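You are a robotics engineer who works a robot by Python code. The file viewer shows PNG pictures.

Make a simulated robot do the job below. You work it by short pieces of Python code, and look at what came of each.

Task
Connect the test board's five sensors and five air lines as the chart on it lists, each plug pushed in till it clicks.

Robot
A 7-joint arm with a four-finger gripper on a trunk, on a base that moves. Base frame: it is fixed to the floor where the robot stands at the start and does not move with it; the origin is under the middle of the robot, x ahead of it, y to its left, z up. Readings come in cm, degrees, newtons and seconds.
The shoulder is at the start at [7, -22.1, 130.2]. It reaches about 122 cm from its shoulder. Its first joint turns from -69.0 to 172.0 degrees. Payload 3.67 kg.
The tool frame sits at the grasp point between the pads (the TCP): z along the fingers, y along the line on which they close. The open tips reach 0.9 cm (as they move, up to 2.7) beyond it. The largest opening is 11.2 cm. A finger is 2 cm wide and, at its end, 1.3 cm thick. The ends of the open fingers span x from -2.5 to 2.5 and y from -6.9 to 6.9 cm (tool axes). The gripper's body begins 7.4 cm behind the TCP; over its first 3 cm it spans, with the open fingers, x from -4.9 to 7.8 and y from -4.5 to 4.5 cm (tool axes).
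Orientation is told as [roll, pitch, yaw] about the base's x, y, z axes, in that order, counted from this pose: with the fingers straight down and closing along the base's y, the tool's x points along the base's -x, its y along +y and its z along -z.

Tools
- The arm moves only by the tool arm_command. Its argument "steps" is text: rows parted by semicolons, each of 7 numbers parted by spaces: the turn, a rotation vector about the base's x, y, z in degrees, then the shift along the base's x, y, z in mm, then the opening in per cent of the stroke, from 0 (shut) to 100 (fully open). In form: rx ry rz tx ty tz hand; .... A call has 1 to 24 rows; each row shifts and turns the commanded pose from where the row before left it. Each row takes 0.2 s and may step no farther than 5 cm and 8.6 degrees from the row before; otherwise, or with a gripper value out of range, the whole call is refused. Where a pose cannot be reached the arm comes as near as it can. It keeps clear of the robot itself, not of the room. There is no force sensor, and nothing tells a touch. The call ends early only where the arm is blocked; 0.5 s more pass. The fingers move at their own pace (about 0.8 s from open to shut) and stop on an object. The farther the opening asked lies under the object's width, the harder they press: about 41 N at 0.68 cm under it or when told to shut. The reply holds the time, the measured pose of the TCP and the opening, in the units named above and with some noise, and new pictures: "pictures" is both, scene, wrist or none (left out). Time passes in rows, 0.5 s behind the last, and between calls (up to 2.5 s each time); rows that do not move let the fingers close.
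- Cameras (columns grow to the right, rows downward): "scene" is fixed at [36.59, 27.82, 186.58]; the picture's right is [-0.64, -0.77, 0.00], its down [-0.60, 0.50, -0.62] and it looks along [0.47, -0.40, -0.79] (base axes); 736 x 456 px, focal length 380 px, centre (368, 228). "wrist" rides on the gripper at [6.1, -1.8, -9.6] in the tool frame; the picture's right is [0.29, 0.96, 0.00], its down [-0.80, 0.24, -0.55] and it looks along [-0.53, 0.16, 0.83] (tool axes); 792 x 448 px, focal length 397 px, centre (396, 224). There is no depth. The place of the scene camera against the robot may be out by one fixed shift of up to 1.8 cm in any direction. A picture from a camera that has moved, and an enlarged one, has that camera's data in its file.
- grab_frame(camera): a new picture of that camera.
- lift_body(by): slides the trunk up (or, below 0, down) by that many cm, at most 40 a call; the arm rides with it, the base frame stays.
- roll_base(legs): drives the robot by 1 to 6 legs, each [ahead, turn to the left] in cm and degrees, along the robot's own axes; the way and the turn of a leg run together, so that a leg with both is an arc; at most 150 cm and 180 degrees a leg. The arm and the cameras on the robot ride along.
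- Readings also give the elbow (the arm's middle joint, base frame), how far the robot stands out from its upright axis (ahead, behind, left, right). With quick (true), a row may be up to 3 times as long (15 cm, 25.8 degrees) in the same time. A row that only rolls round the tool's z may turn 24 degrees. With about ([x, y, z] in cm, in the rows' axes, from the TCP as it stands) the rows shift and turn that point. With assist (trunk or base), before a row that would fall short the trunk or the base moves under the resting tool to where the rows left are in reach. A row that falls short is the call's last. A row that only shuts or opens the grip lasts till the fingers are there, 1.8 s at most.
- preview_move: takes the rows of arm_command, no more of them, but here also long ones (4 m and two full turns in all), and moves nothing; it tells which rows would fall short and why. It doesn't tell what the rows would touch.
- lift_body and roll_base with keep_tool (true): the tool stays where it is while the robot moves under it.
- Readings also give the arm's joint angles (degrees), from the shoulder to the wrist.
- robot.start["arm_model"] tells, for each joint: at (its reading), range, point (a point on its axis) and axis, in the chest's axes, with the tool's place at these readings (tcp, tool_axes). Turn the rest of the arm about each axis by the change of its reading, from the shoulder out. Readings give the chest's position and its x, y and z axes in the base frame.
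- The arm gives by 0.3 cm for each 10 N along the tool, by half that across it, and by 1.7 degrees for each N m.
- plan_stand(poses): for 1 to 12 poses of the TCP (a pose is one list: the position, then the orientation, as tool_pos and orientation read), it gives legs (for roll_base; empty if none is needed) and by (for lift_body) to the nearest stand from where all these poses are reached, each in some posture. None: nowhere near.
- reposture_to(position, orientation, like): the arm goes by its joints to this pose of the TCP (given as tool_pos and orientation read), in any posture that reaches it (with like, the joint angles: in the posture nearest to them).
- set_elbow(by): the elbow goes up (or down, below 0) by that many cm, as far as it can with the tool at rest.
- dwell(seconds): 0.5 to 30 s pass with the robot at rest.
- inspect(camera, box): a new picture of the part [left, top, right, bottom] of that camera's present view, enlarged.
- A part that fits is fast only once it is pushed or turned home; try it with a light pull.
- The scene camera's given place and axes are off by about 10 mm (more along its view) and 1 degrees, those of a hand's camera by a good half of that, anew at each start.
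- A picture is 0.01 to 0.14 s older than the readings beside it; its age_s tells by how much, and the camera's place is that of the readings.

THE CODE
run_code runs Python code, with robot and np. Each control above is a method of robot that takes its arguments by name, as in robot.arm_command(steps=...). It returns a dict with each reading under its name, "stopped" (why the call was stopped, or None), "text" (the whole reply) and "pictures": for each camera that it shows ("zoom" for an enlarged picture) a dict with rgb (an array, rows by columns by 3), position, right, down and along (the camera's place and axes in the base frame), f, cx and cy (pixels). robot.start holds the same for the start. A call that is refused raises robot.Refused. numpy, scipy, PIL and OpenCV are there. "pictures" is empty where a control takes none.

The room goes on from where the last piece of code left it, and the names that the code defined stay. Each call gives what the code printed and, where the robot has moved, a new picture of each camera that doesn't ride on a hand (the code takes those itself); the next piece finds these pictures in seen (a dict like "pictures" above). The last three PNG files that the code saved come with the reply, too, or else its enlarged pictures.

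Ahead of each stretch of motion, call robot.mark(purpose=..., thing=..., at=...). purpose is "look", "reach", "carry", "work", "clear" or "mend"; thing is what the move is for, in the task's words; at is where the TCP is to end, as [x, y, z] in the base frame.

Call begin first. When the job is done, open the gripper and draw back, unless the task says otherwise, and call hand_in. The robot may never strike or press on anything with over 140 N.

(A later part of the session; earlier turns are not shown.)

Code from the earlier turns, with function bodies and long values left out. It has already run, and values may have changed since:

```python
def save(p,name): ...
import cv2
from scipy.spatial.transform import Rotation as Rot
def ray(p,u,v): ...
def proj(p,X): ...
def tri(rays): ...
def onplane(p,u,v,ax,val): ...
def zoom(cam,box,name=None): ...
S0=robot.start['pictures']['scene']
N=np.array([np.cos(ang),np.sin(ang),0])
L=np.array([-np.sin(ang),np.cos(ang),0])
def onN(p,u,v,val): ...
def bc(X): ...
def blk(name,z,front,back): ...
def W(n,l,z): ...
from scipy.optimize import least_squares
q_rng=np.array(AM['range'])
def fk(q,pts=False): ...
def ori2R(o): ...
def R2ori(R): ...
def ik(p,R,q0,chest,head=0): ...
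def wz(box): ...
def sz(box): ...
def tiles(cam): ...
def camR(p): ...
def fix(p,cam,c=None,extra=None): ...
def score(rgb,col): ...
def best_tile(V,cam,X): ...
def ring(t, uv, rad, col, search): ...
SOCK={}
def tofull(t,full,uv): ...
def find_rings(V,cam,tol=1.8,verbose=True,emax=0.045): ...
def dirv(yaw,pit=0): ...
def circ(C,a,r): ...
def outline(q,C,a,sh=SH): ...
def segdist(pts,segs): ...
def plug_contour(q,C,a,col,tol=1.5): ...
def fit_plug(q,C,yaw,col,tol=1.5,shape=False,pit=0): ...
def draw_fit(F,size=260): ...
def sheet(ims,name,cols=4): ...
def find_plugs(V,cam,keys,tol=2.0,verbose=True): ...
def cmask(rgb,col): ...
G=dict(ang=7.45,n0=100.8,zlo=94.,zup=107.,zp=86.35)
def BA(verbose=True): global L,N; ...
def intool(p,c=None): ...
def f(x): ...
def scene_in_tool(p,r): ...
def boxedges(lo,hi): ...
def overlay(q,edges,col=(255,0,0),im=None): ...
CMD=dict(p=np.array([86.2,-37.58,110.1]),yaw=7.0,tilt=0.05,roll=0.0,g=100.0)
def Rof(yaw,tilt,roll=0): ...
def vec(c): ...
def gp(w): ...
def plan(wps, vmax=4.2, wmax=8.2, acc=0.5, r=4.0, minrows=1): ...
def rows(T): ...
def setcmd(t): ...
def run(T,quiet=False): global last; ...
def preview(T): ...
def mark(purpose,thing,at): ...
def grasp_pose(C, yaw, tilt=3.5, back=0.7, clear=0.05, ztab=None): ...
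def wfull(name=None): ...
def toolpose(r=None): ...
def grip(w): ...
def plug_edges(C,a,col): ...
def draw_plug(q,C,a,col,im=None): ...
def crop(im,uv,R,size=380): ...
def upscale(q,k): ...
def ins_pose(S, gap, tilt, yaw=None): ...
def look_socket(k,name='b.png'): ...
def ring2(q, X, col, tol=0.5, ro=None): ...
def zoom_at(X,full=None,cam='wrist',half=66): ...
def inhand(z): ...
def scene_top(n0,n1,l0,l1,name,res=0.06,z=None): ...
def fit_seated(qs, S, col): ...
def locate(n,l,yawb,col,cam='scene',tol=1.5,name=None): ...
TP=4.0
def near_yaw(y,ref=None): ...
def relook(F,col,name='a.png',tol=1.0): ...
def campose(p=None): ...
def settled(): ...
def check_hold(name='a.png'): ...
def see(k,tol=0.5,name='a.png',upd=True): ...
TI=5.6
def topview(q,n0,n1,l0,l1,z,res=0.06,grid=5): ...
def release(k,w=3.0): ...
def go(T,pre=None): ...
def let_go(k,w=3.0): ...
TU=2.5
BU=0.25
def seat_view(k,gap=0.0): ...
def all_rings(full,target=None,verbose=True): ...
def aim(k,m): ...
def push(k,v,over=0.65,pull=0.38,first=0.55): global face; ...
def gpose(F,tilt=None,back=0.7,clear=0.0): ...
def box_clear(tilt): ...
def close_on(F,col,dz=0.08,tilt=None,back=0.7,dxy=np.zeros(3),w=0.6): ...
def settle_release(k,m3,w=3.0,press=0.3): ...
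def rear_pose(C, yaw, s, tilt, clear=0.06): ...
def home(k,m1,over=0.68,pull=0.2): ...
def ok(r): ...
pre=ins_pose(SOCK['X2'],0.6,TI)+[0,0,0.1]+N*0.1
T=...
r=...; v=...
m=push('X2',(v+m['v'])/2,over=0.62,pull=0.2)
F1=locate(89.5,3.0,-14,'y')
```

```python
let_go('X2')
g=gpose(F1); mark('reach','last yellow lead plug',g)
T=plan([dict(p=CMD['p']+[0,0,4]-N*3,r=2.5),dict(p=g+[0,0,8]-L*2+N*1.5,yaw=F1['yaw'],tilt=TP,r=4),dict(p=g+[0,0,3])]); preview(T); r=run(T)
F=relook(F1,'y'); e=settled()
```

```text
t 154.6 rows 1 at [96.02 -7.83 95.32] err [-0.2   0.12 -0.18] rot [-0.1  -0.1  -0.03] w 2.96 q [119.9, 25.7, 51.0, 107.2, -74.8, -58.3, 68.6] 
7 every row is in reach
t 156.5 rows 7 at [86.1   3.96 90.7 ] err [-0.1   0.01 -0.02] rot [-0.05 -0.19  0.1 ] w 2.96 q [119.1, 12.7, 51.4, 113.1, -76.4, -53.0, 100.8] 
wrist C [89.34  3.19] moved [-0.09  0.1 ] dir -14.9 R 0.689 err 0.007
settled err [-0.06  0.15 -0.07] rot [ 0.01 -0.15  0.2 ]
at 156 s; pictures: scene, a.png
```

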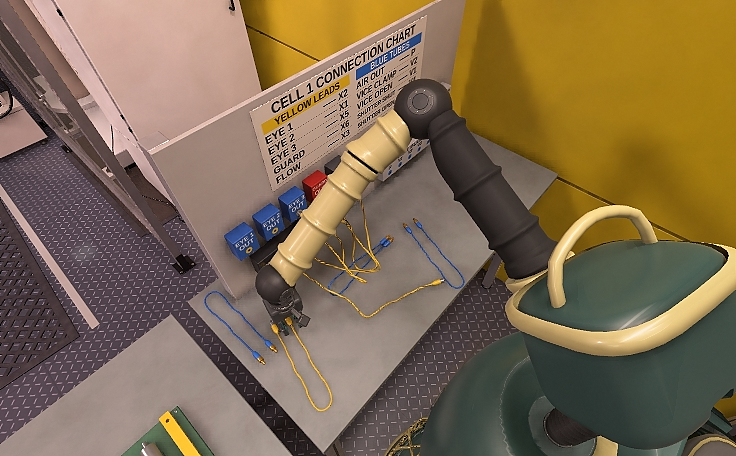

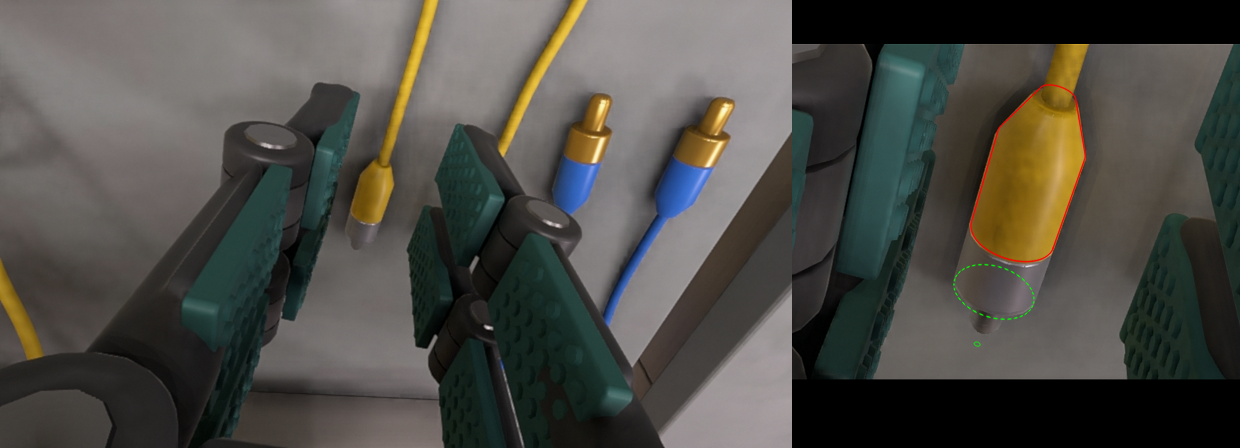

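```python
close_on(F,'y',dxy=N*0.1-L*0.1); check_hold('c.png'); print(box_clear(4.8)); assert 1.25<last['grip_width']<1.5
pre=ins_pose(SOCK['X1'],0.6,TI)+[0,0,0.05]+N*0.12-L*0.08; mark('carry','yellow lead plug to X1',pre)
T=plan([dict(p=CMD['p']+[0,0,5.5],r=3),dict(p=pre-N*3.5,yaw=G['ang'],tilt=TI,r=2.5),dict(p=pre)],vmax=3,acc=0.45); r=run(T)
m=see('X1'); v=aim('X1',m); wfull('b.png')
```

```text
t 157.8 rows 4 at [86.19  4.1  87.8 ] err [-0.02  0.14  0.  ] rot [-0.07  0.12  0.09] w 1.41 q [117.0, 11.7, 49.9, 112.5, -78.7, -51.3, 102.4] 
in-hand z measured 2.39 if tips on table 2.42
in hand [-3.32  0.    2.42] shift 0.13
0.438996054066696
t 159.9 rows 8 at [94.85 -2.56 95.48] err [ 0.06  0.23 -0.02] rot [0.1  0.1  0.29] w 1.41 q [119.4, 21.1, 52.7, 106.6, -73.8, -57.9, 72.3] 
X1 tip->hole [0.54, -0.1, 0.02] r 0.959 frac 0.48 slip 0.01 gap if in 1.55 side -0.1 ring off [0.12 0.02] lag [-0.05  0.26 -0.04]
['X1 r0.958 f0.48', 'X2 r0.962 f0.16 (no)', 'X3 r0.956 f0.71']
aim [ 0.54 -0.11  0.02] d [ 0.01 -0.06 -0.02 -0.02  0.01 -0.02] cal [ 0.36  0.18  0.64  0.93 -0.11 -0.27] {'ang': 7.9, 'n0': 100.92, 'zlo': 93.41, 'zup': 106.4, 'zp': 85.67}
at 160 s; pictures: scene, c.png, a.png, b.png
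```

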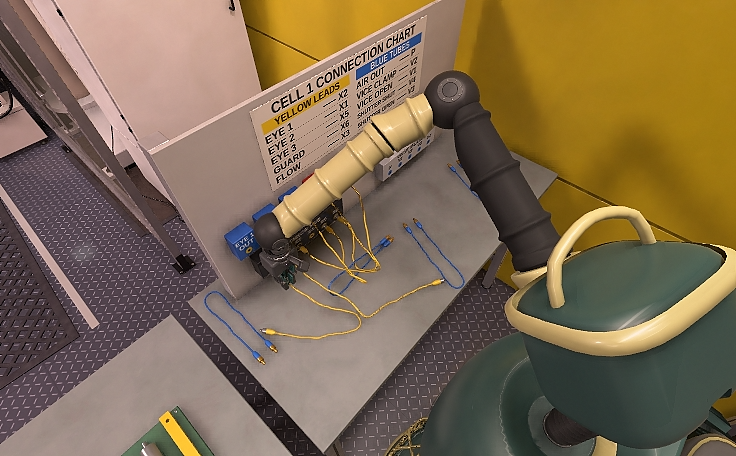

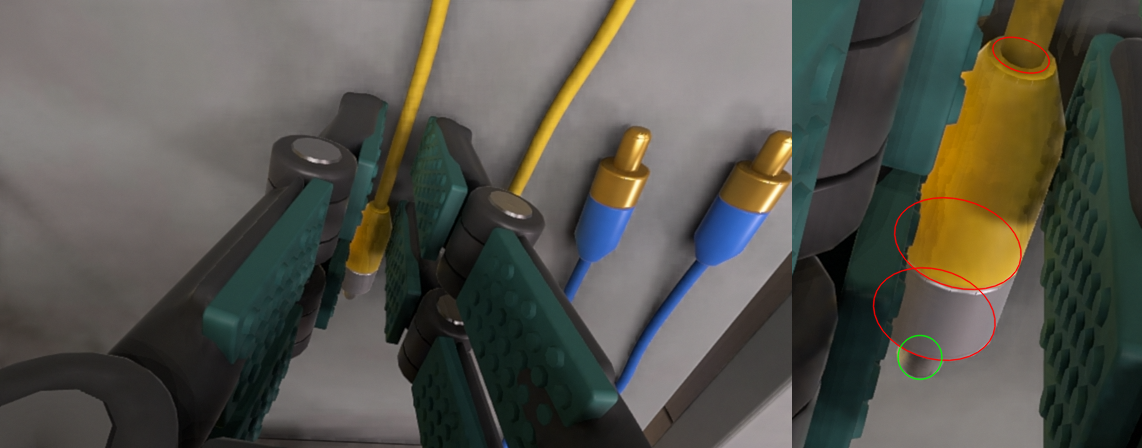

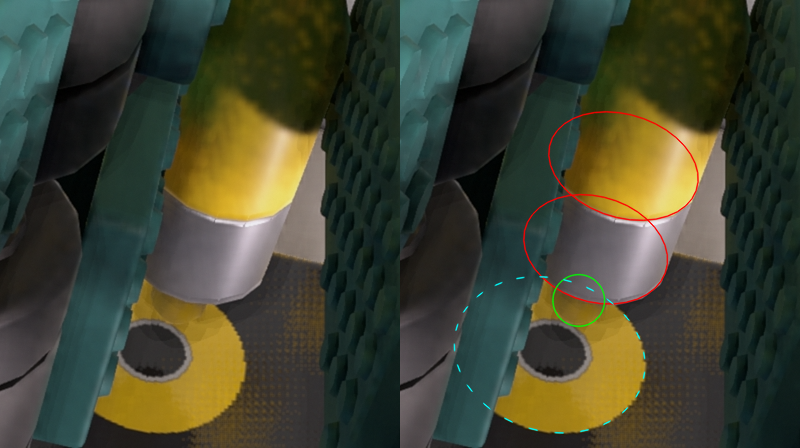

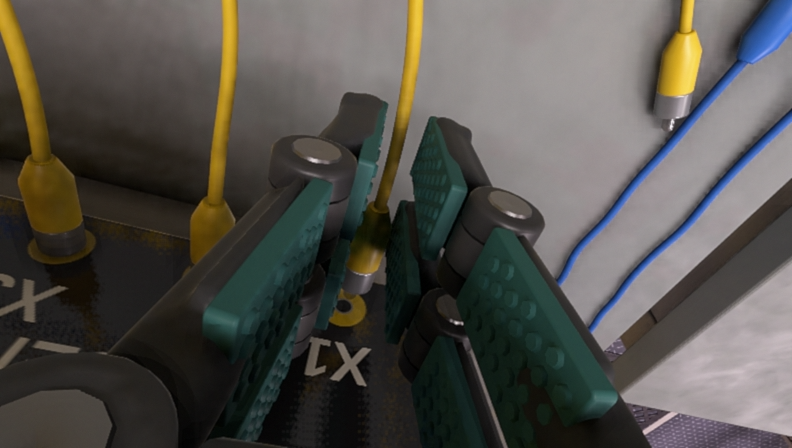

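```python
m=push('X1',(v+m['v'])/2,over=0.62,pull=0.2)
scene_top(56,106,-48,22,'b.png',res=0.07)
```

```text
t 161.1 rows 4 at [95.65 -2.63 95.45] err [-0.23  0.24 -0.07] rot [0.2 0.3 0.1] w 1.41 q [119.1, 21.0, 52.6, 105.3, -73.1, -58.1, 70.9] 
X1 tip->hole [-0.37, -0.02, -0.01] r 0.964 frac 0.41 slip 0.01 gap if in 0.63 side -0.01 ring off [-0.11 -0.03] lag [-0.26  0.09 -0.05]
t 162.0 rows 4 at [96.37 -2.82 95.53] err [-0.58  0.05  0.01] rot [0.1  0.7  0.39] w 1.41 q [118.7, 20.8, 52.7, 104.0, -72.2, -58.4, 69.4] 
X1 tip->hole [-0.99, -0.01, -0.02] r 0.964 frac 0.43 slip 0.01 gap if in 0.02 side -0.01 ring off [-0.06 -0.08] lag [-0.68  0.13 -0.05]
t 162.8 rows 3 at [96.34 -2.81 95.49] err [ 0.22  0.06 -0.03] rot [0.3  0.1  0.31] w 1.41 q [118.7, 21.1, 52.9, 104.7, -73.4, -58.3, 70.5] 
X1 tip->hole [-0.97, 0.0, -0.04] r 0.962 frac 0.43 slip 0.01 gap if in 0.01 side 0.0 ring off [-0.05  0.05] lag [0.13 0.13 0.03]
HOLDS -0.005
at 163 s; pictures: scene, a.png, b.png
```

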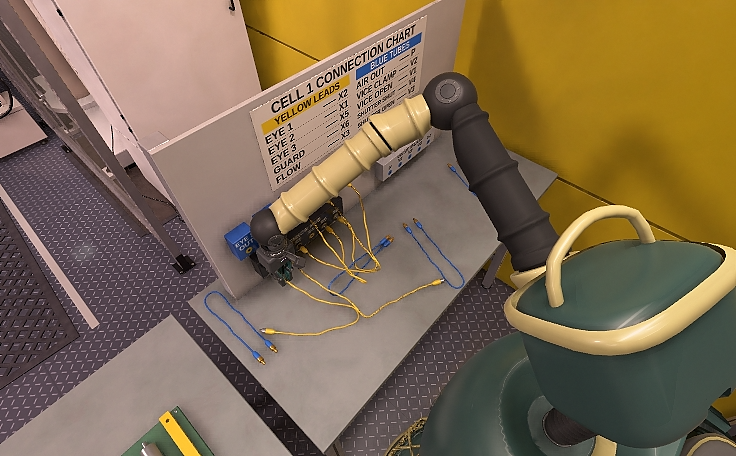

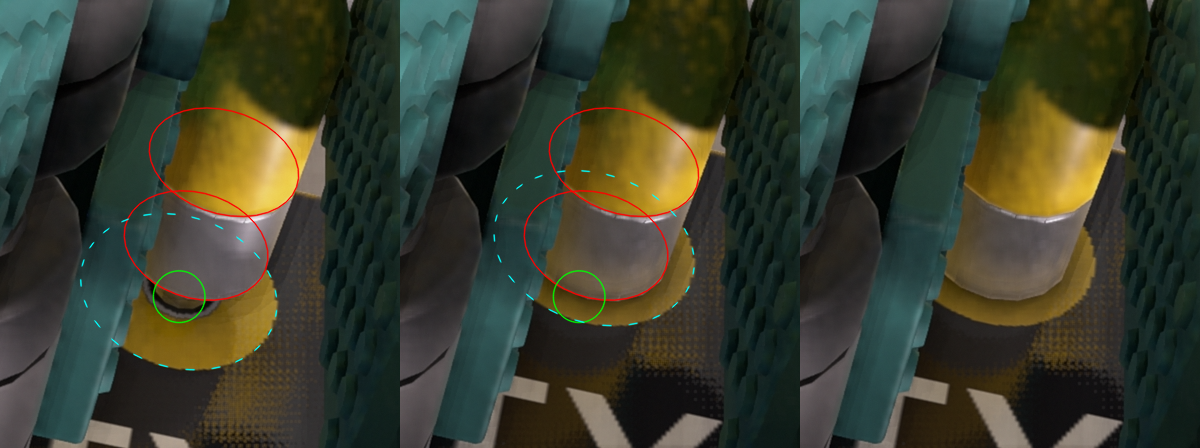

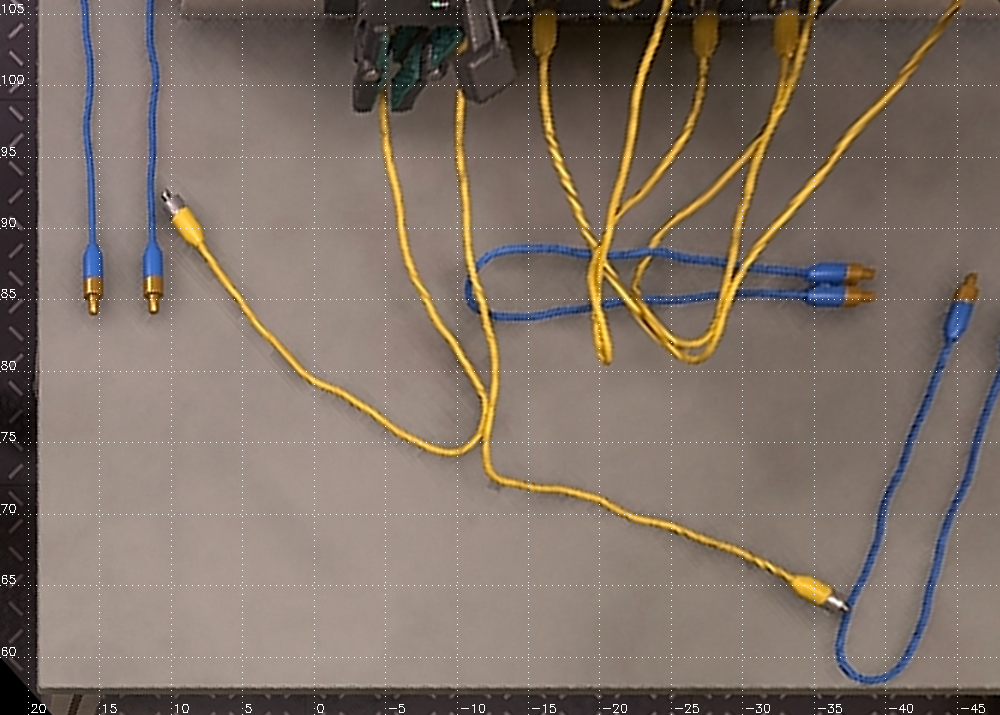

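```python
F1=locate(91.1,9.4,38,'y')
let_go('X1')
g=gpose(F1,TU,0.7); mark('reach','free plug of the X1 lead',g)
T=plan([dict(p=CMD['p']+[0,0,4]-N*3,r=2.5),dict(p=g+[0,0,8]-L*2+N*1.0,yaw=F1['yaw'],tilt=TU,g=gp(2.2),r=4),dict(p=g+[0,0,2.5])]); preview(T); r=run(T)
F=relook(F1,'y'); e=settled()
```

```text
scene C [90.87  9.48] dir 35.0 R 0.67 err 0.008
t 163.7 rows 1 at [96.06 -2.78 95.6 ] err [-0.06  0.09  0.08] rot [-0.1  -0.3   0.27] w 2.96 q [119.0, 20.9, 52.7, 105.1, -73.8, -58.2, 71.0] 
8 every row is in reach
t 165.9 rows 8 at [88.1   7.69 90.09] err [-0.08  0.09 -0.05] rot [-0.25 -0.17 -0.02] w 2.24 q [112.8, 13.0, 57.4, 107.7, -76.7, -57.3, 49.2] 
wrist C [90.86  9.41] moved [-0.01 -0.07] dir 35.6 R 0.696 err 0.008
settled err [-0.1  -0.06 -0.03] rot [-0.16 -0.07  0.03]
at 166 s; pictures: scene, a.png
```

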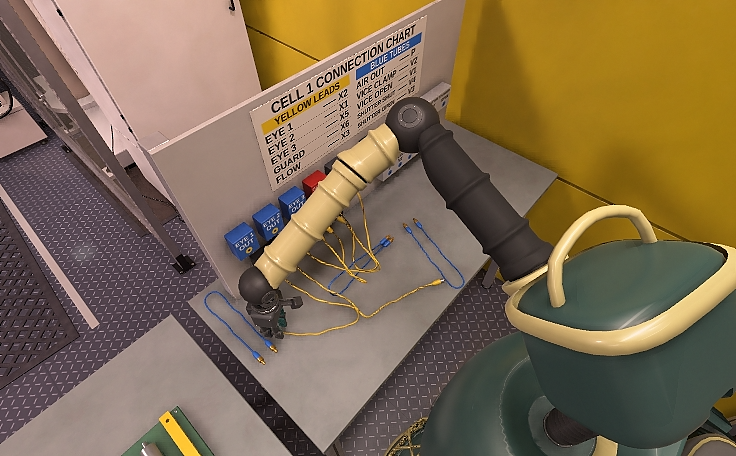

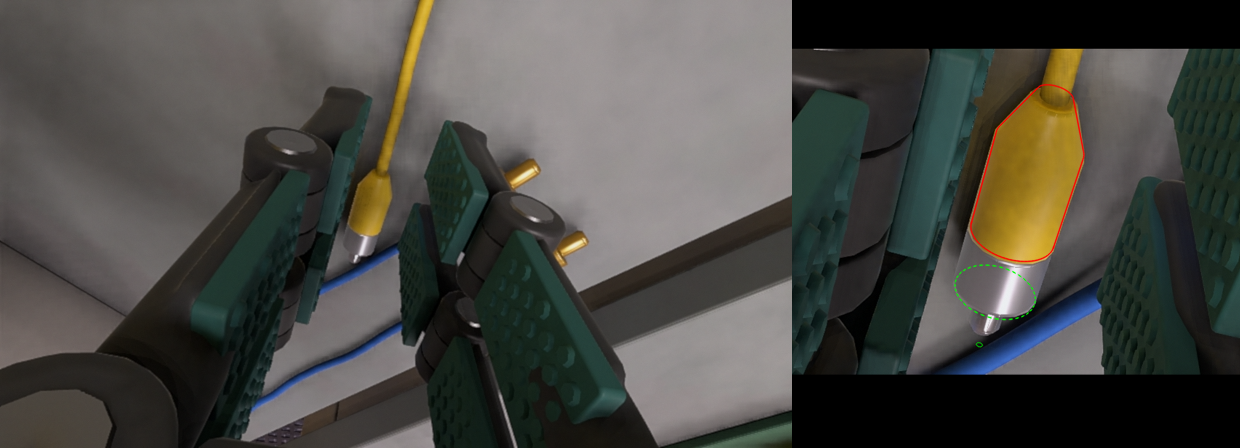

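```python
close_on(F,'y',tilt=TU,back=0.7,dxy=N*0.12-L*0.18); check_hold('c.png'); assert 1.25<last['grip_width']<1.5
pre=ins_pose(SOCK['EYE2'],0.6,TU+0.5)+[0,0,0.05]+N*0.12-L*0.1; mark('carry','yellow lead plug to EYE 2',pre)
T=plan([dict(p=CMD['p']+[0,0,13]-N*1.0,r=7),dict(p=pre-N*5+L*1.5,yaw=G['ang']+3,tilt=TU+0.5,r=3),dict(p=pre,yaw=G['ang'])],vmax=3.8,acc=0.45); preview(T); r=run(T)
m=see('EYE2'); v=aim('EYE2',m); wfull('b.png')
```

```text
t 167.5 rows 4 at [88.29  7.32 87.89] err [-0.02  0.    0.17] rot [-0.02 -0.14  0.1 ] w 1.39 q [111.0, 12.9, 56.4, 107.2, -78.5, -56.2, 48.7] 
in-hand z measured 2.32 if tips on table 2.27
in hand [-3.39  0.    2.3 ] shift 0.2
11 every row is in reach
t 170.2 rows 11 at [ 94.68  -7.13 108.41] err [-0.16  0.11 -0.14] rot [0.1 0.  0.2] w 1.39 q [127.0, 27.6, 56.9, 105.8, -63.7, -68.8, 63.3] 
EYE2 tip->hole [0.78, 0.04, 0.1] r 0.953 frac 0.46 slip -0.01 gap if in 1.88 side 0.05 ring off [-0.06  0.07] lag [-0.22 -0.01 -0.14]
['X3 r0.963 f0.29 (no)', 'X4 r0.958 f0.98', 'X5 r0.952 f0.56 (no)', 'X6 r0.953 f0.46 (no)', 'EYE2 r0.954 f0.59', 'EYE3 r0.956 f0.72']
aim [0.75 0.02 0.13] d [-0.02  0.04 -0.03  0.01  0.04  0.01] cal [ 0.34  0.19  0.65  0.95 -0.09 -0.25] {'ang': 7.87, 'n0': 100.94, 'zlo': 93.41, 'zup': 106.41, 'zp': 85.68}
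at 170 s; pictures: scene, c.png, a.png, b.png
```

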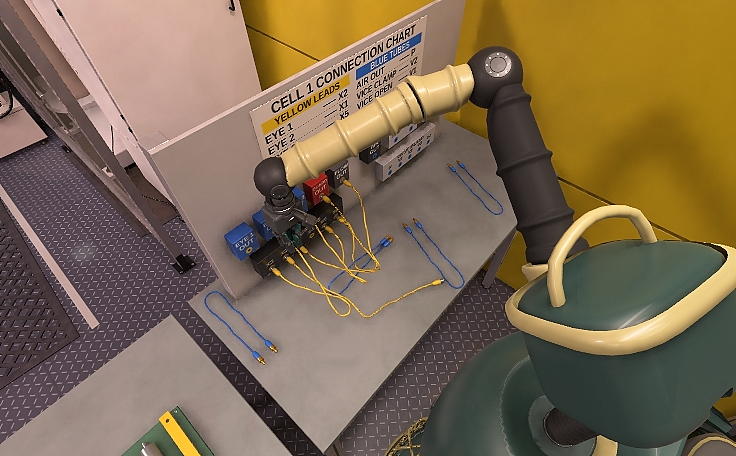

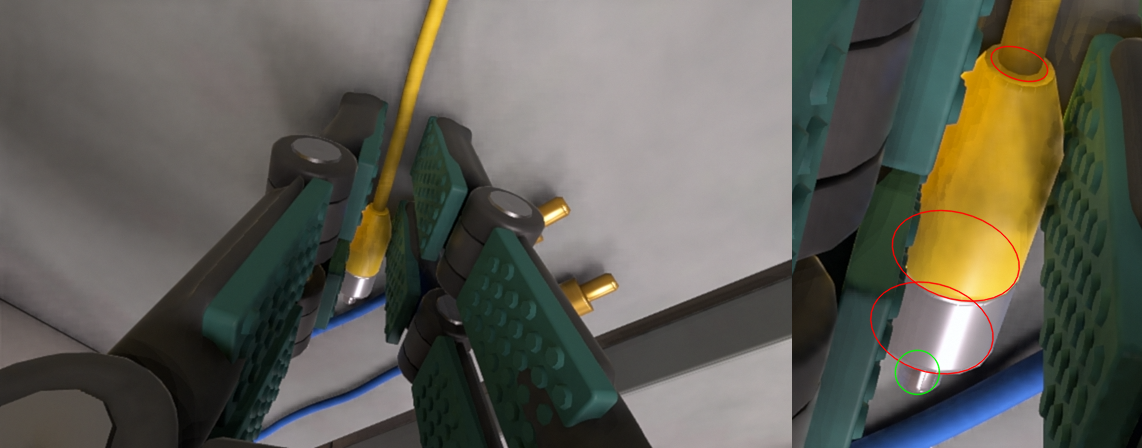

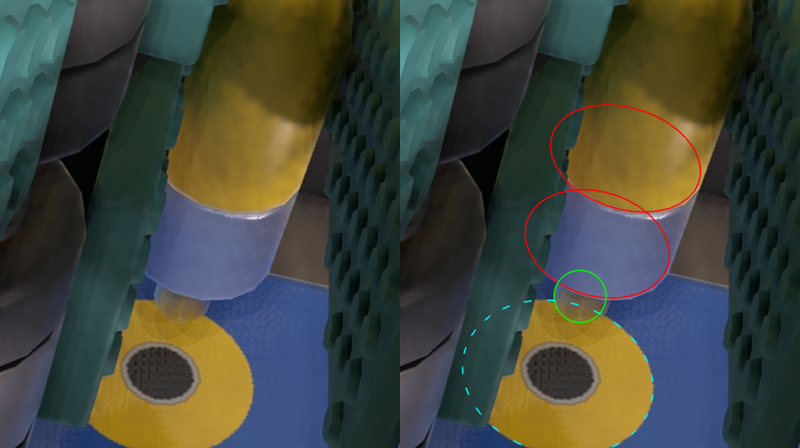

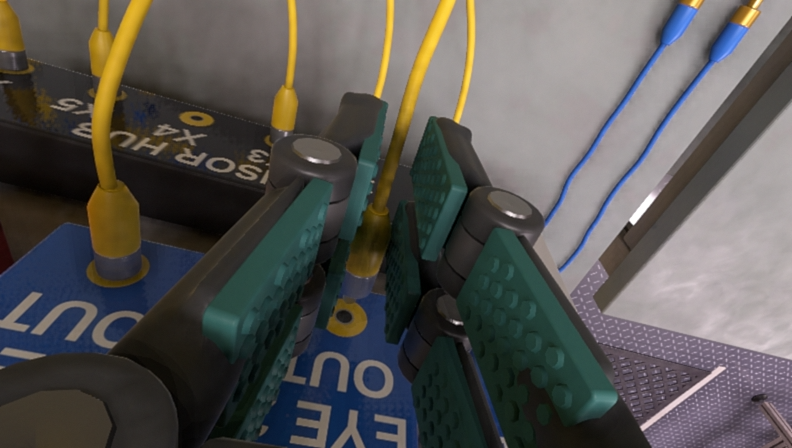

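```python
m=push('EYE2',(v+m['v'])/2,over=0.62,pull=0.2)
scene_top(56,80,-48,-20,'b.png',res=0.04); F1=locate(64.3,-35.6,-120,'y')
```

```text
t 171.3 rows 4 at [ 95.75  -6.99 108.59] err [-0.4   0.16 -0.07] rot [-0.   0.2  0.1] w 1.39 q [126.6, 27.0, 56.8, 103.7, -63.1, -69.2, 61.8] 
EYE2 tip->hole [-0.42, -0.04, -0.06] r 0.957 frac 0.42 slip -0.03 gap if in 0.53 side -0.04 ring off [-0.12  0.03] lag [-0.34 -0.05 -0.08]
t 172.4 rows 4 at [ 96.54  -7.08 108.56] err [-0.69  0.07 -0.1 ] rot [-0.1   0.9   0.19] w 1.39 q [126.1, 26.5, 56.7, 102.1, -62.2, -69.8, 60.5] 
EYE2 tip->hole [-1.02, -0.03, 0.03] r 0.959 frac 0.42 slip -0.15 gap if in 0.02 side -0.03 ring off [0.1  0.04] lag [-0.67  0.17 -0.08]
t 173.1 rows 3 at [ 96.53  -7.09 108.53] err [-0.02  0.07 -0.13] rot [0.1 0.4 0.3] w 1.37 q [126.0, 26.9, 57.2, 102.7, -63.1, -69.8, 61.2] 
EYE2 tip->hole [-1.05, -0.03, 0.05] r 0.943 frac 0.41 slip -0.16 gap if in 0.01 side -0.02 ring off [0.05 0.13] lag [ 0.14  0.12 -0.18]
HOLDS -0.005
scene C [ 64.24 -35.5 ] dir -118.5 R 0.662 err 0.007
at 173 s; pictures: scene, a.png, b.png
```

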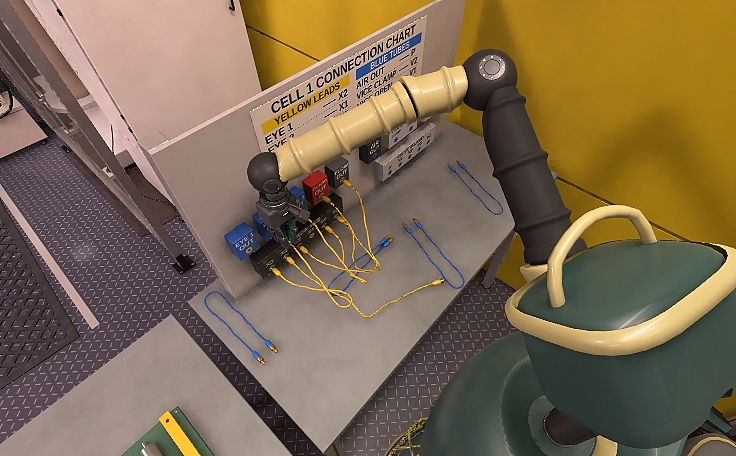

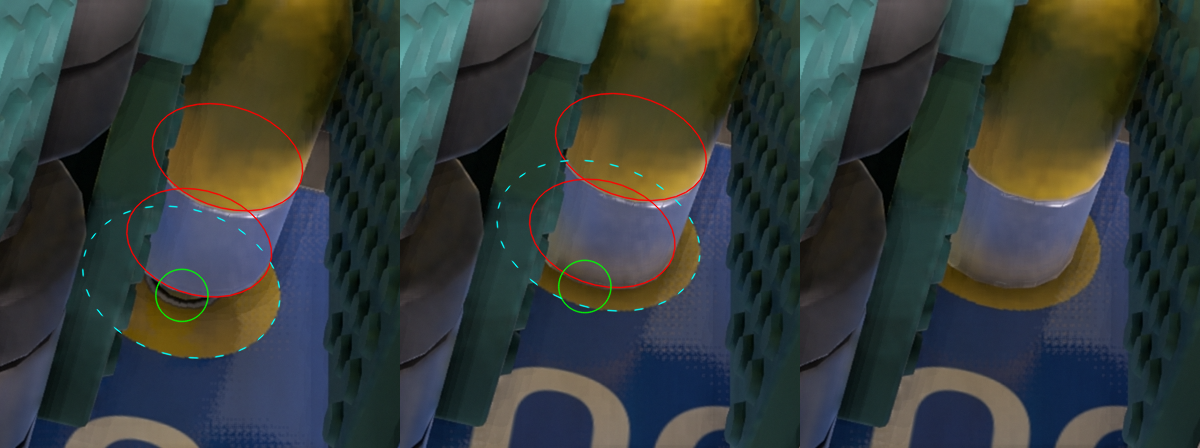

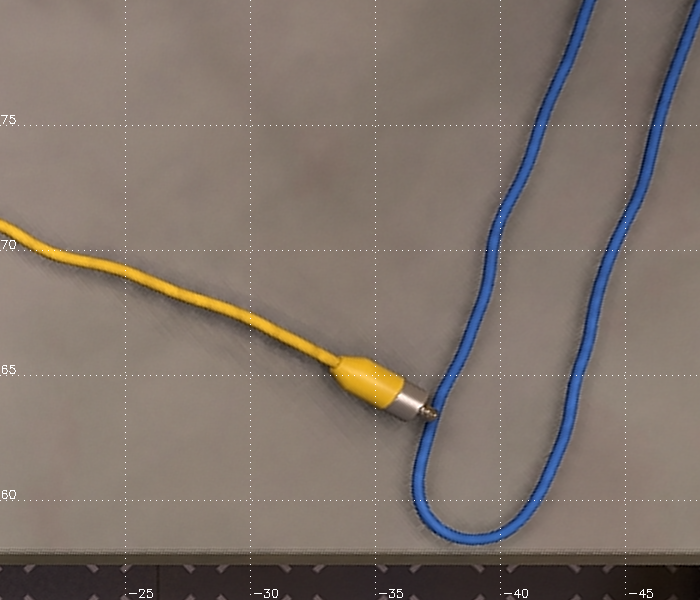

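```python
let_go('EYE2')
g=gpose(F1,TU,BU); mark('reach','free plug of the X2 lead',g)
T=plan([dict(p=CMD['p']+[0,0,4.5]-N*4,r=3),dict(p=W(73,-26,108),yaw=F1['yaw']+35,tilt=TU,r=10),dict(p=g+[0,0,3],yaw=F1['yaw'])]); r=preview(np.vstack([T,np.r_[g,T[-1][3:]]]))
if ok(r): r=run(T); F=relook(F1,'y'); e=settled()
```

```text
t 173.9 rows 1 at [ 96.51  -7.13 108.53] err [-0.04  0.03 -0.13] rot [ 0.1 -0.2  0.1] w 2.99 q [126.2, 27.0, 57.1, 103.1, -63.6, -69.3, 61.5] 
19 would fall short: row 16, 17 (row 16: joint 4, 7 at its end (1 is at the shoulder); short by 2.0 cm and 4.0 degrees; the last pose is in reach with the trunk moved by 5.0 cm; with assist the robot looks for a place from which the rows are in reach)
at 174 s; pictures: scene
```

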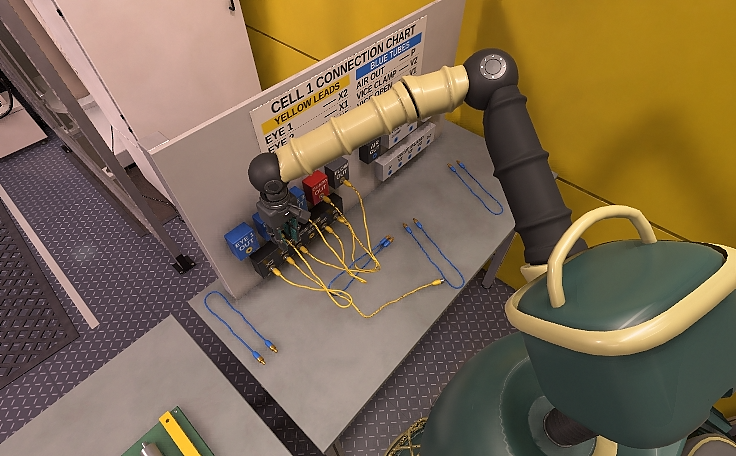

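```python
def lift(by,keep=False):
    global last
    z0=last['chest position'][2]; r=robot.lift_body(by=by,keep_tool=True) if keep else robot.lift_body(by=by); last=r
    if not keep: CMD['p']=CMD['p']+[0,0,r['chest position'][2]-z0]
    print('lift',r['chest position'],bc(np.array(r['tool_pos'])-CMD['p']),r['stopped'])
mark('clear','plug in EYE 2',CMD['p']+[0,0,10]); lift(10)
mark('reach','free plug of the X2 lead',g)
T=plan([dict(p=W(74,-26,110),yaw=F1['yaw']+35,tilt=TU,r=10),dict(p=g+[0,0,3],yaw=F1['yaw'])]); r=preview(np.vstack([T,np.r_[g,T[-1][3:]]]))
if ok(r): r=run(T); F=relook(F1,'y'); e=settled()
```

```text
lift [23.96, 1.4, 128.22] [ 0.09  0.1  -0.25] None
18 every row is in reach
t 181.3 rows 17 at [ 65.56 -33.06  90.53] err [-0.03 -0.06 -0.11] rot [ 0.26 -0.14  0.19] w 2.99 q [130.5, -4.4, -14.3, 142.2, -50.8, 15.0, 160.8] 
wrist C [ 64.21 -35.39] moved [-0.03  0.11] dir -118.6 R 0.678 err 0.004
settled err [-0.05 -0.04 -0.27] rot [ 0.18 -0.18  0.28]
at 181 s; pictures: scene, a.png
```

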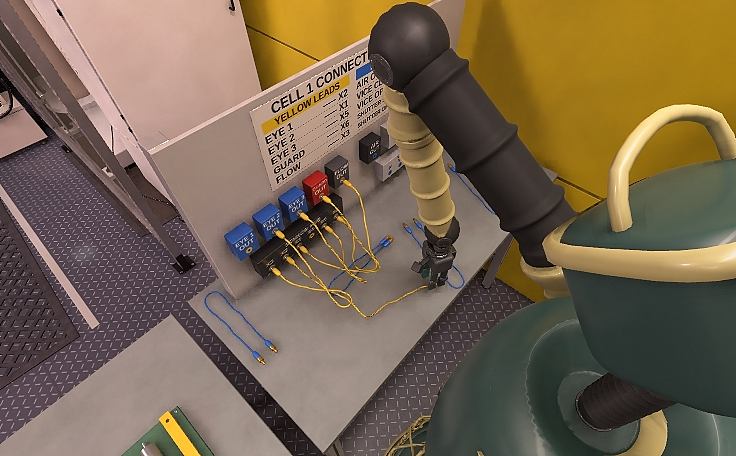

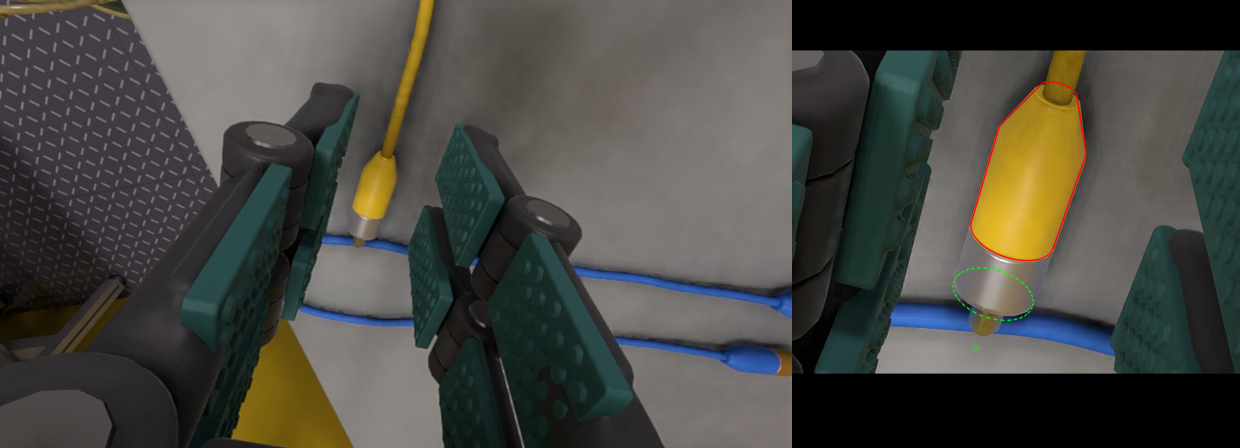

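```python
close_on(F,'y',tilt=TU,back=BU,dz=0.15); check_hold('c.png'); assert 1.25<last['grip_width']<1.5
pre=ins_pose(SOCK['EYE1'],0.6,TU+0.5)+[0,0,0.15]; mark('carry','yellow lead plug to EYE 1',pre)
T=plan([dict(p=CMD['p']+[0,0,11]+N*5+L*3,yaw=CMD['yaw']+20,r=7),dict(p=W(76,-4,110),yaw=G['ang']-20,tilt=TU+0.5,r=10),dict(p=pre-N*6+L*0.5,yaw=G['ang'],r=3),dict(p=pre)],vmax=4.4,acc=0.45); r=preview(T)
if ok(r): r=run(T); m=see('EYE1'); v=aim('EYE1',m); wfull('b.png')
```

```text
t 183.0 rows 4 at [ 65.45 -32.98  87.78] err [-0.12 -0.07 -0.01] rot [0.   0.   0.21] w 1.41 q [126.3, -3.9, -13.6, 140.8, -42.0, 16.5, 153.0] 
in-hand z measured 2.28 if tips on table 2.25
in hand [-2.83  0.    2.26] shift 0.09
19 every row is in reach
t 187.3 rows 19 at [ 95.44   1.44 108.59] err [ 0.14  0.07 -0.06] rot [0.2  0.2  0.04] w 1.41 q [127.7, 11.1, 44.3, 102.3, -55.9, -51.5, 63.6] 
EYE1 tip->hole [0.6, -0.0, 0.0] r 0.953 frac 0.54 slip -0.02 gap if in 1.6 side -0.0 ring off [-0.    0.07] lag [ 0.07 -0.02 -0.1 ]
['X1 r0.929 f0.25 (no)', 'X2 r0.957 f0.72', 'X3 r0.954 f0.71', 'X4 r0.960 f1.00', 'EYE1 r0.957 f0.56', 'EYE2 r0.955 f0.71']
aim [ 0.56 -0.01  0.04] d [-0.01  0.   -0.05 -0.01  0.   -0.01] cal [ 0.33  0.19  0.65  0.96 -0.08 -0.24] {'ang': 7.86, 'n0': 100.95, 'zlo': 93.41, 'zup': 106.42, 'zp': 85.68}
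at 187 s; pictures: scene, c.png, a.png, b.png
```

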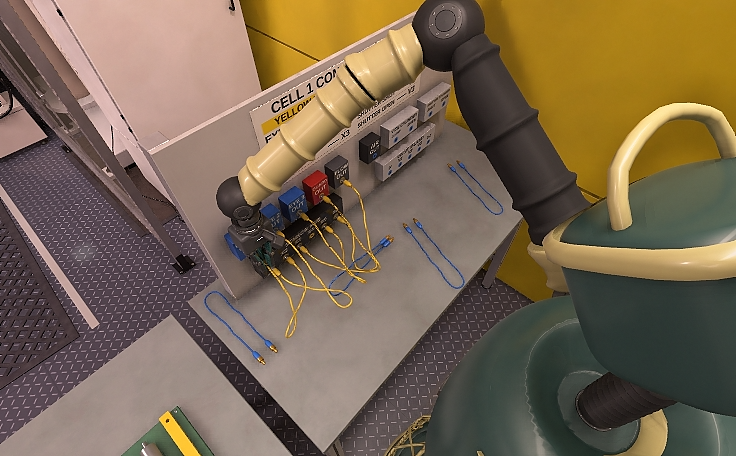

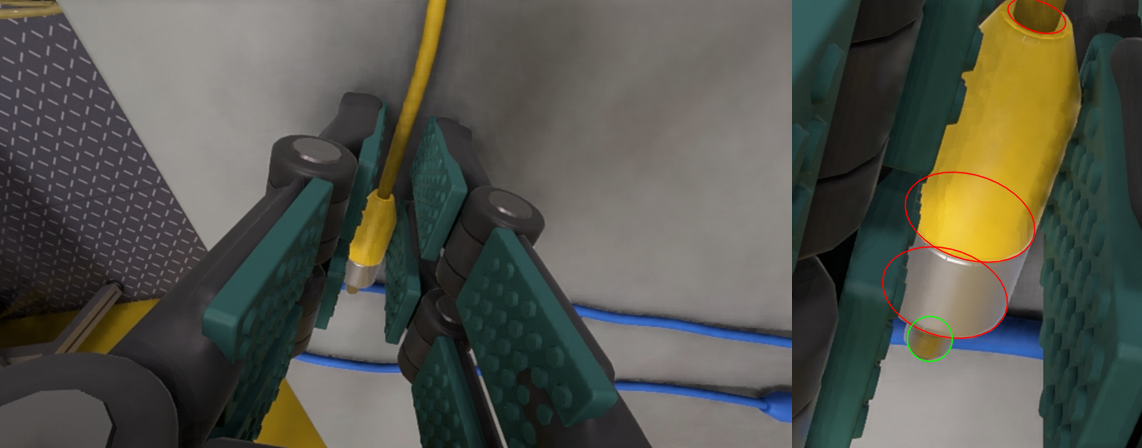

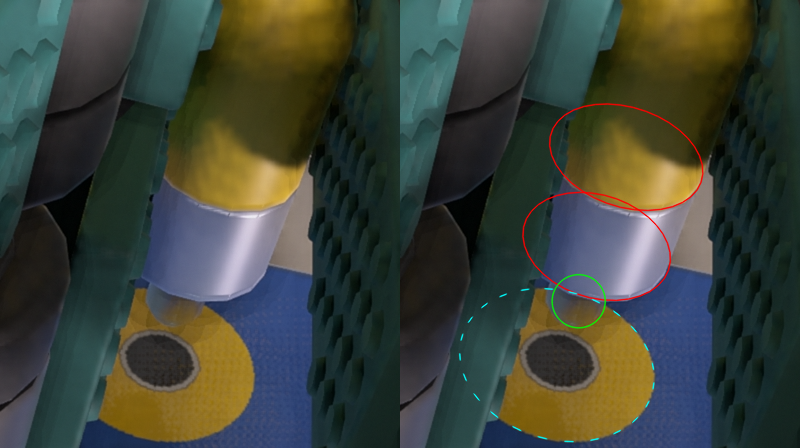

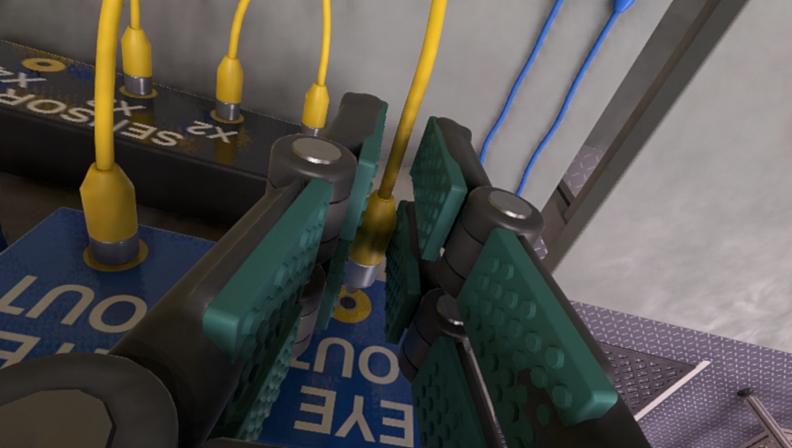

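```python
m=push('EYE1',(v+m['v'])/2,over=0.62,pull=0.2)
save(sz([170,270,290,380]),'b.png')
print(bc(onN(fix(S0,'scene'),148,150,104.55)),bc(onN(fix(S0,'scene'),153,158,104.55)))
```

```text
t 188.4 rows 4 at [ 96.23   1.47 108.52] err [-0.2   0.08 -0.15] rot [0.1  0.2  0.13] w 1.41 q [127.2, 10.9, 44.3, 100.9, -55.4, -52.1, 62.5] 
EYE1 tip->hole [-0.26, -0.06, -0.0] r 0.967 frac 0.41 slip -0.02 gap if in 0.74 side -0.06 ring off [-0.02  0.01] lag [-0.29  0.   -0.07]
t 189.3 rows 4 at [ 96.95   1.42 108.49] err [-0.55  0.03 -0.18] rot [0.1  0.6  0.13] w 1.41 q [126.6, 10.8, 44.4, 99.5, -54.8, -52.8, 61.4] 
EYE1 tip->hole [-0.98, -0.04, 0.0] r 0.963 frac 0.42 slip -0.03 gap if in 0.03 side -0.04 ring off [-0.02 -0.02] lag [-0.59 -0.   -0.12]
t 190.0 rows 3 at [ 96.91   1.41 108.44] err [ 0.22  0.03 -0.23] rot [ 0.4  -0.1   0.15] w 1.41 q [127.1, 10.7, 44.0, 100.2, -55.3, -51.8, 62.1] 
EYE1 tip->hole [-0.93, -0.03, -0.04] r 0.969 frac 0.42 slip -0.03 gap if in 0.04 side -0.03 ring off [ 0.08 -0.18] lag [ 0.1   0.09 -0.24]
HOLDS 0.004
[104.55   9.53 142.23] [104.55   9.49 140.36]
at 190 s; pictures: scene, a.png, b.png
```

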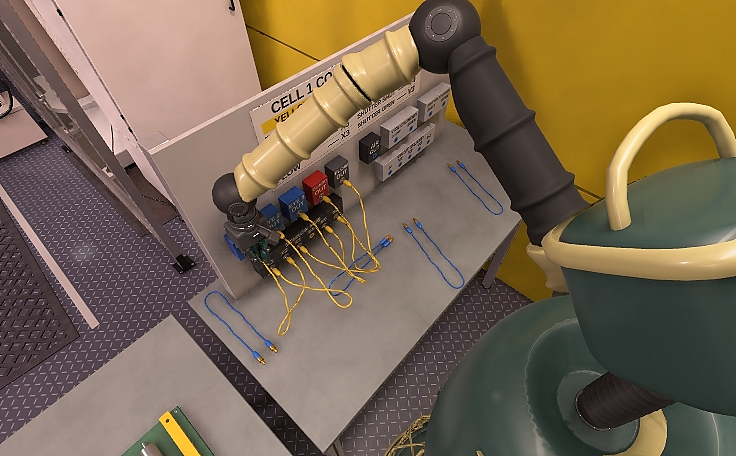

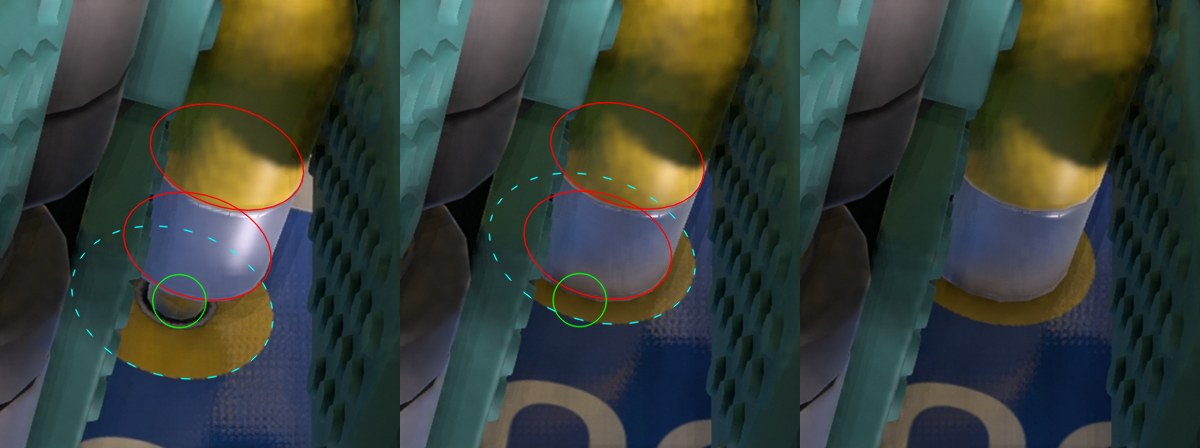

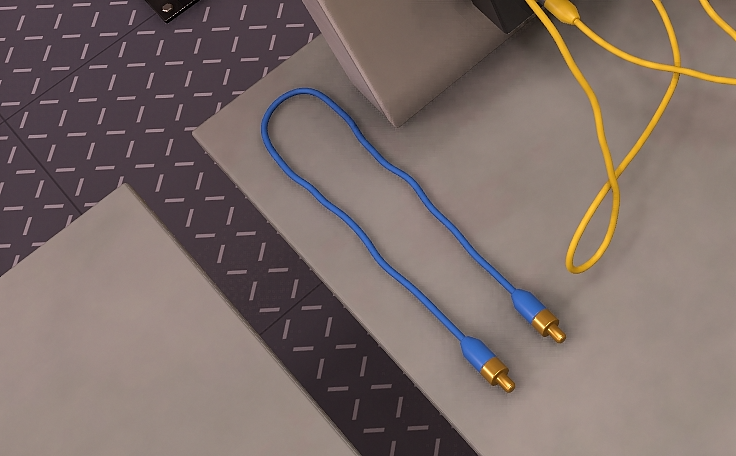

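```python
let_go('EYE1')
lp=W(86,17,122); mark('look','the fifth blue tube, on the side table',lp)
T=plan([dict(p=CMD['p']+[0,0,5]-N*4,r=3),dict(p=lp,yaw=G['ang']+100,tilt=12,g=100)]); r=preview(T)
if ok(r): r=run(T); wfull('a.png')
```

```text
t 190.7 rows 1 at [ 96.58   1.52 108.52] err [-0.11  0.13 -0.15] rot [-0.   -0.    0.03] w 2.95 q [127.2, 10.6, 44.0, 100.4, -55.2, -52.0, 62.1] 
16 every row is in reach
t 194.4 rows 16 at [ 85.85  17.03 121.93] err [-0.15  0.03 -0.07] rot [ 0.07 -0.39  0.06] w 11.08 q [120.3, 13.3, 73.4, 102.0, -58.1, -65.1, -21.5]
at 194 s; pictures: scene, a.png
```

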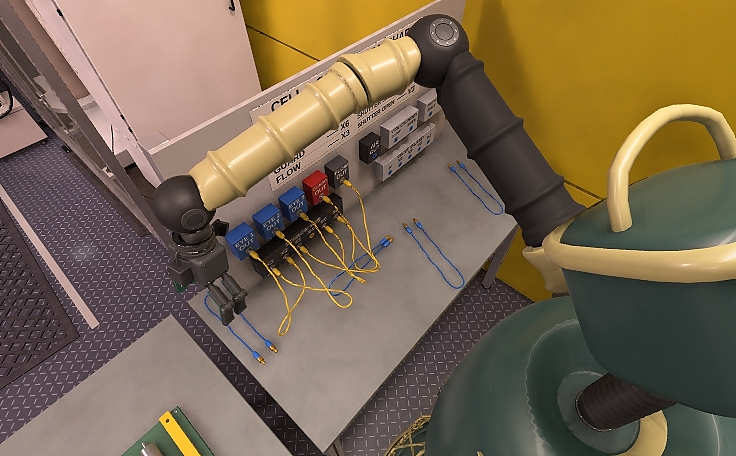

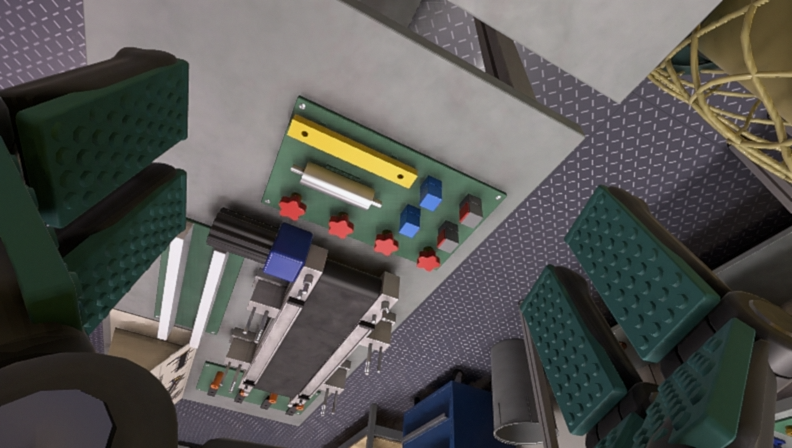

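```python
occ=np.zeros((448,792),np.uint8)
cv2.fillPoly(occ,[np.array([(0,90),(135,45),(188,60),(188,230),(95,330),(175,410),(175,448),(0,448)]),np.array([(610,185),(565,240),(520,305),(570,435),(570,448),(792,448),(792,300),(735,295)])],1)
strip=np.array([W(n,l,85.2) for n in (107.5,110.5,113.5) for l in np.arange(-100,9,4)])
qi=intool(wfull()); best=[]
for yb in range(170,236,10):
  for tl in range(-30,31,10):
    for ro in range(0,41,10):
        R=Rof(G['ang']+yb,tl,ro); cam=W(110,24,126); t=cam-R@qi['position']; P=(strip-t)@R; uv=proj(qi,P); fr=(P-qi['position'])@qi['along']>0
        ins=fr&(uv[:,0]>0)&(uv[:,0]<792)&(uv[:,1]>0)&(uv[:,1]<440); vis=sum(occ[int(v),int(u)]==0 for u,v in uv[ins])/len(strip)
        best.append((round(vis,2),-abs(yb-180)*0.3-abs(tl)-ro,yb,tl,ro,bc(t).round(1).tolist(),bc(t+R@[0,0,-22]).round(1).tolist()))
best.sort(reverse=True)
for b in best[:8]: print(b)
```

```text
(np.float64(1.0), -35.0, 230, 0, 20, [109.7, 16.8, 117.9], [104.0, 21.7, 138.6])
(np.float64(1.0), -42.0, 220, 0, 30, [109.3, 16.0, 118.8], [102.3, 24.4, 137.8])
(np.float64(1.0), -45.0, 230, 0, 30, [110.8, 16.0, 118.8], [102.3, 23.0, 137.8])
(np.float64(1.0), -50.0, 180, -20, 30, [107.2, 18.3, 117.3], [100.6, 29.3, 135.2])
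(np.float64(1.0), -53.0, 170, -20, 30, [106.2, 18.8, 117.3], [101.7, 30.8, 135.2])
(np.float64(1.0), -56.0, 200, -10, 40, [108.1, 16.0, 119.0], [100.5, 28.3, 135.6])
(np.float64(1.0), -60.0, 180, -20, 40, [106.8, 17.1, 118.3], [101.0, 31.2, 134.2])
(np.float64(1.0), -63.0, 170, -20, 40, [105.6, 17.8, 118.3], [102.4, 32.7, 134.2])
at 194 s; pictures: none, as the robot has not moved
```

```python
def board_dist(P):
    b=np.array([P@N,P@L,P[...,2]]).T; lo=np.array([104.5,-91,85]); hi=np.array([106.8,9.5,141.5]); return np.linalg.norm(np.maximum(0,np.maximum(lo-b,b-hi)),axis=1).min()
def arm_pts(q):
    p,R,pts=fk(q,True); A=np.array(last['chest axes']).T; c=np.array(last['chest position']); return [A@x+c for x in (pts[1],pts[3],pts[5],p)]
def follow(T,q=None):
    q=np.array(last['joint angles']) if q is None else q; A=np.array(last['chest axes']).T; c=np.array(last['chest position']); out=[]
    for t in T:
        pc=A.T@(t[:3]-c); Rr=A.T@Rof(*t[3:6]); q0=q.copy()
        s=least_squares(lambda q:np.r_[fk(q)[0]-pc,Rot.from_matrix(fk(q)[1]@Rr.T).as_rotvec()*57,0.01*(q-q0)],np.clip(q0,q_rng[:,0]+.1,q_rng[:,1]-.1),bounds=(q_rng[:,0],q_rng[:,1])); q=s.x
        sh,el,wr,tc=arm_pts(q); out.append((q,el,board_dist(np.linspace(el,wr,20)),board_dist(np.linspace(wr,tc,10))))
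    return out
print(bc(np.array(last['elbow'])))
lp=W(107.2,22,117.3)
T=plan([dict(p=W(96,24,120),yaw=G['ang']+150,tilt=-8,roll=18,r=8),dict(p=lp,yaw=G['ang']+180,tilt=-20,roll=30)]); preview(T)
for q,el,d1,d2 in follow(T)[::2]+follow(T)[-1:]: print(q.round(0),bc(el).round(0),round(d1,1),round(d2,1))
```

```text
[ 75.31 -33.26 153.05]
13 every row is in reach
[119.  12.  74. 100. -57. -67. -25.] [ 76. -32. 153.] 17.3 17.3
[116.   6.  75.  90. -55. -79. -41.] [ 78. -27. 151.] 14.7 15.3
[115.  -1.  74.  79. -56. -89. -58.] [ 78. -21. 149.] 13.9 16.8
[114.  -7.  72.  70. -61. -97. -74.] [ 78. -15. 148.] 14.4 15.6
[ 114.  -12.   68.   63.  -68. -100.  -90.] [ 77. -10. 147.] 15.3 14.3
[ 113.  -15.   64.   60.  -77.  -98. -103.] [ 77.  -8. 146.] 15.6 13.0
[ 113.  -16.   61.   59.  -81.  -95. -109.] [ 77.  -7. 146.] 15.4 12.5
[ 113.  -16.   61.   59.  -81.  -95. -109.] [ 77.  -7. 146.] 15.4 12.5
at 194 s; pictures: scene
```

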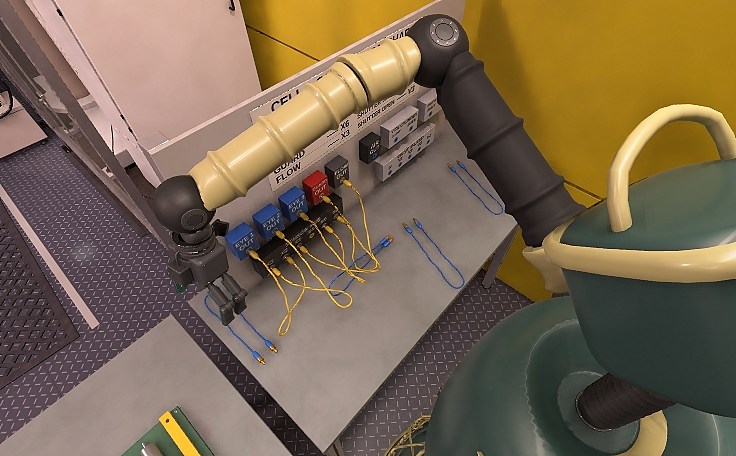

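```python
mark('look','the fifth blue tube, behind the board',lp); r=run(T); wfull('a.png')
```

```text
t 197.4 rows 13 at [107.12  21.96 117.2 ] err [-0.08 -0.04 -0.1 ] rot [-0.19  0.3   0.17] w 11.08 q [112.7, -16.0, 61.9, 58.8, -81.6, -95.4, -109.2]
at 197 s; pictures: scene, a.png
```

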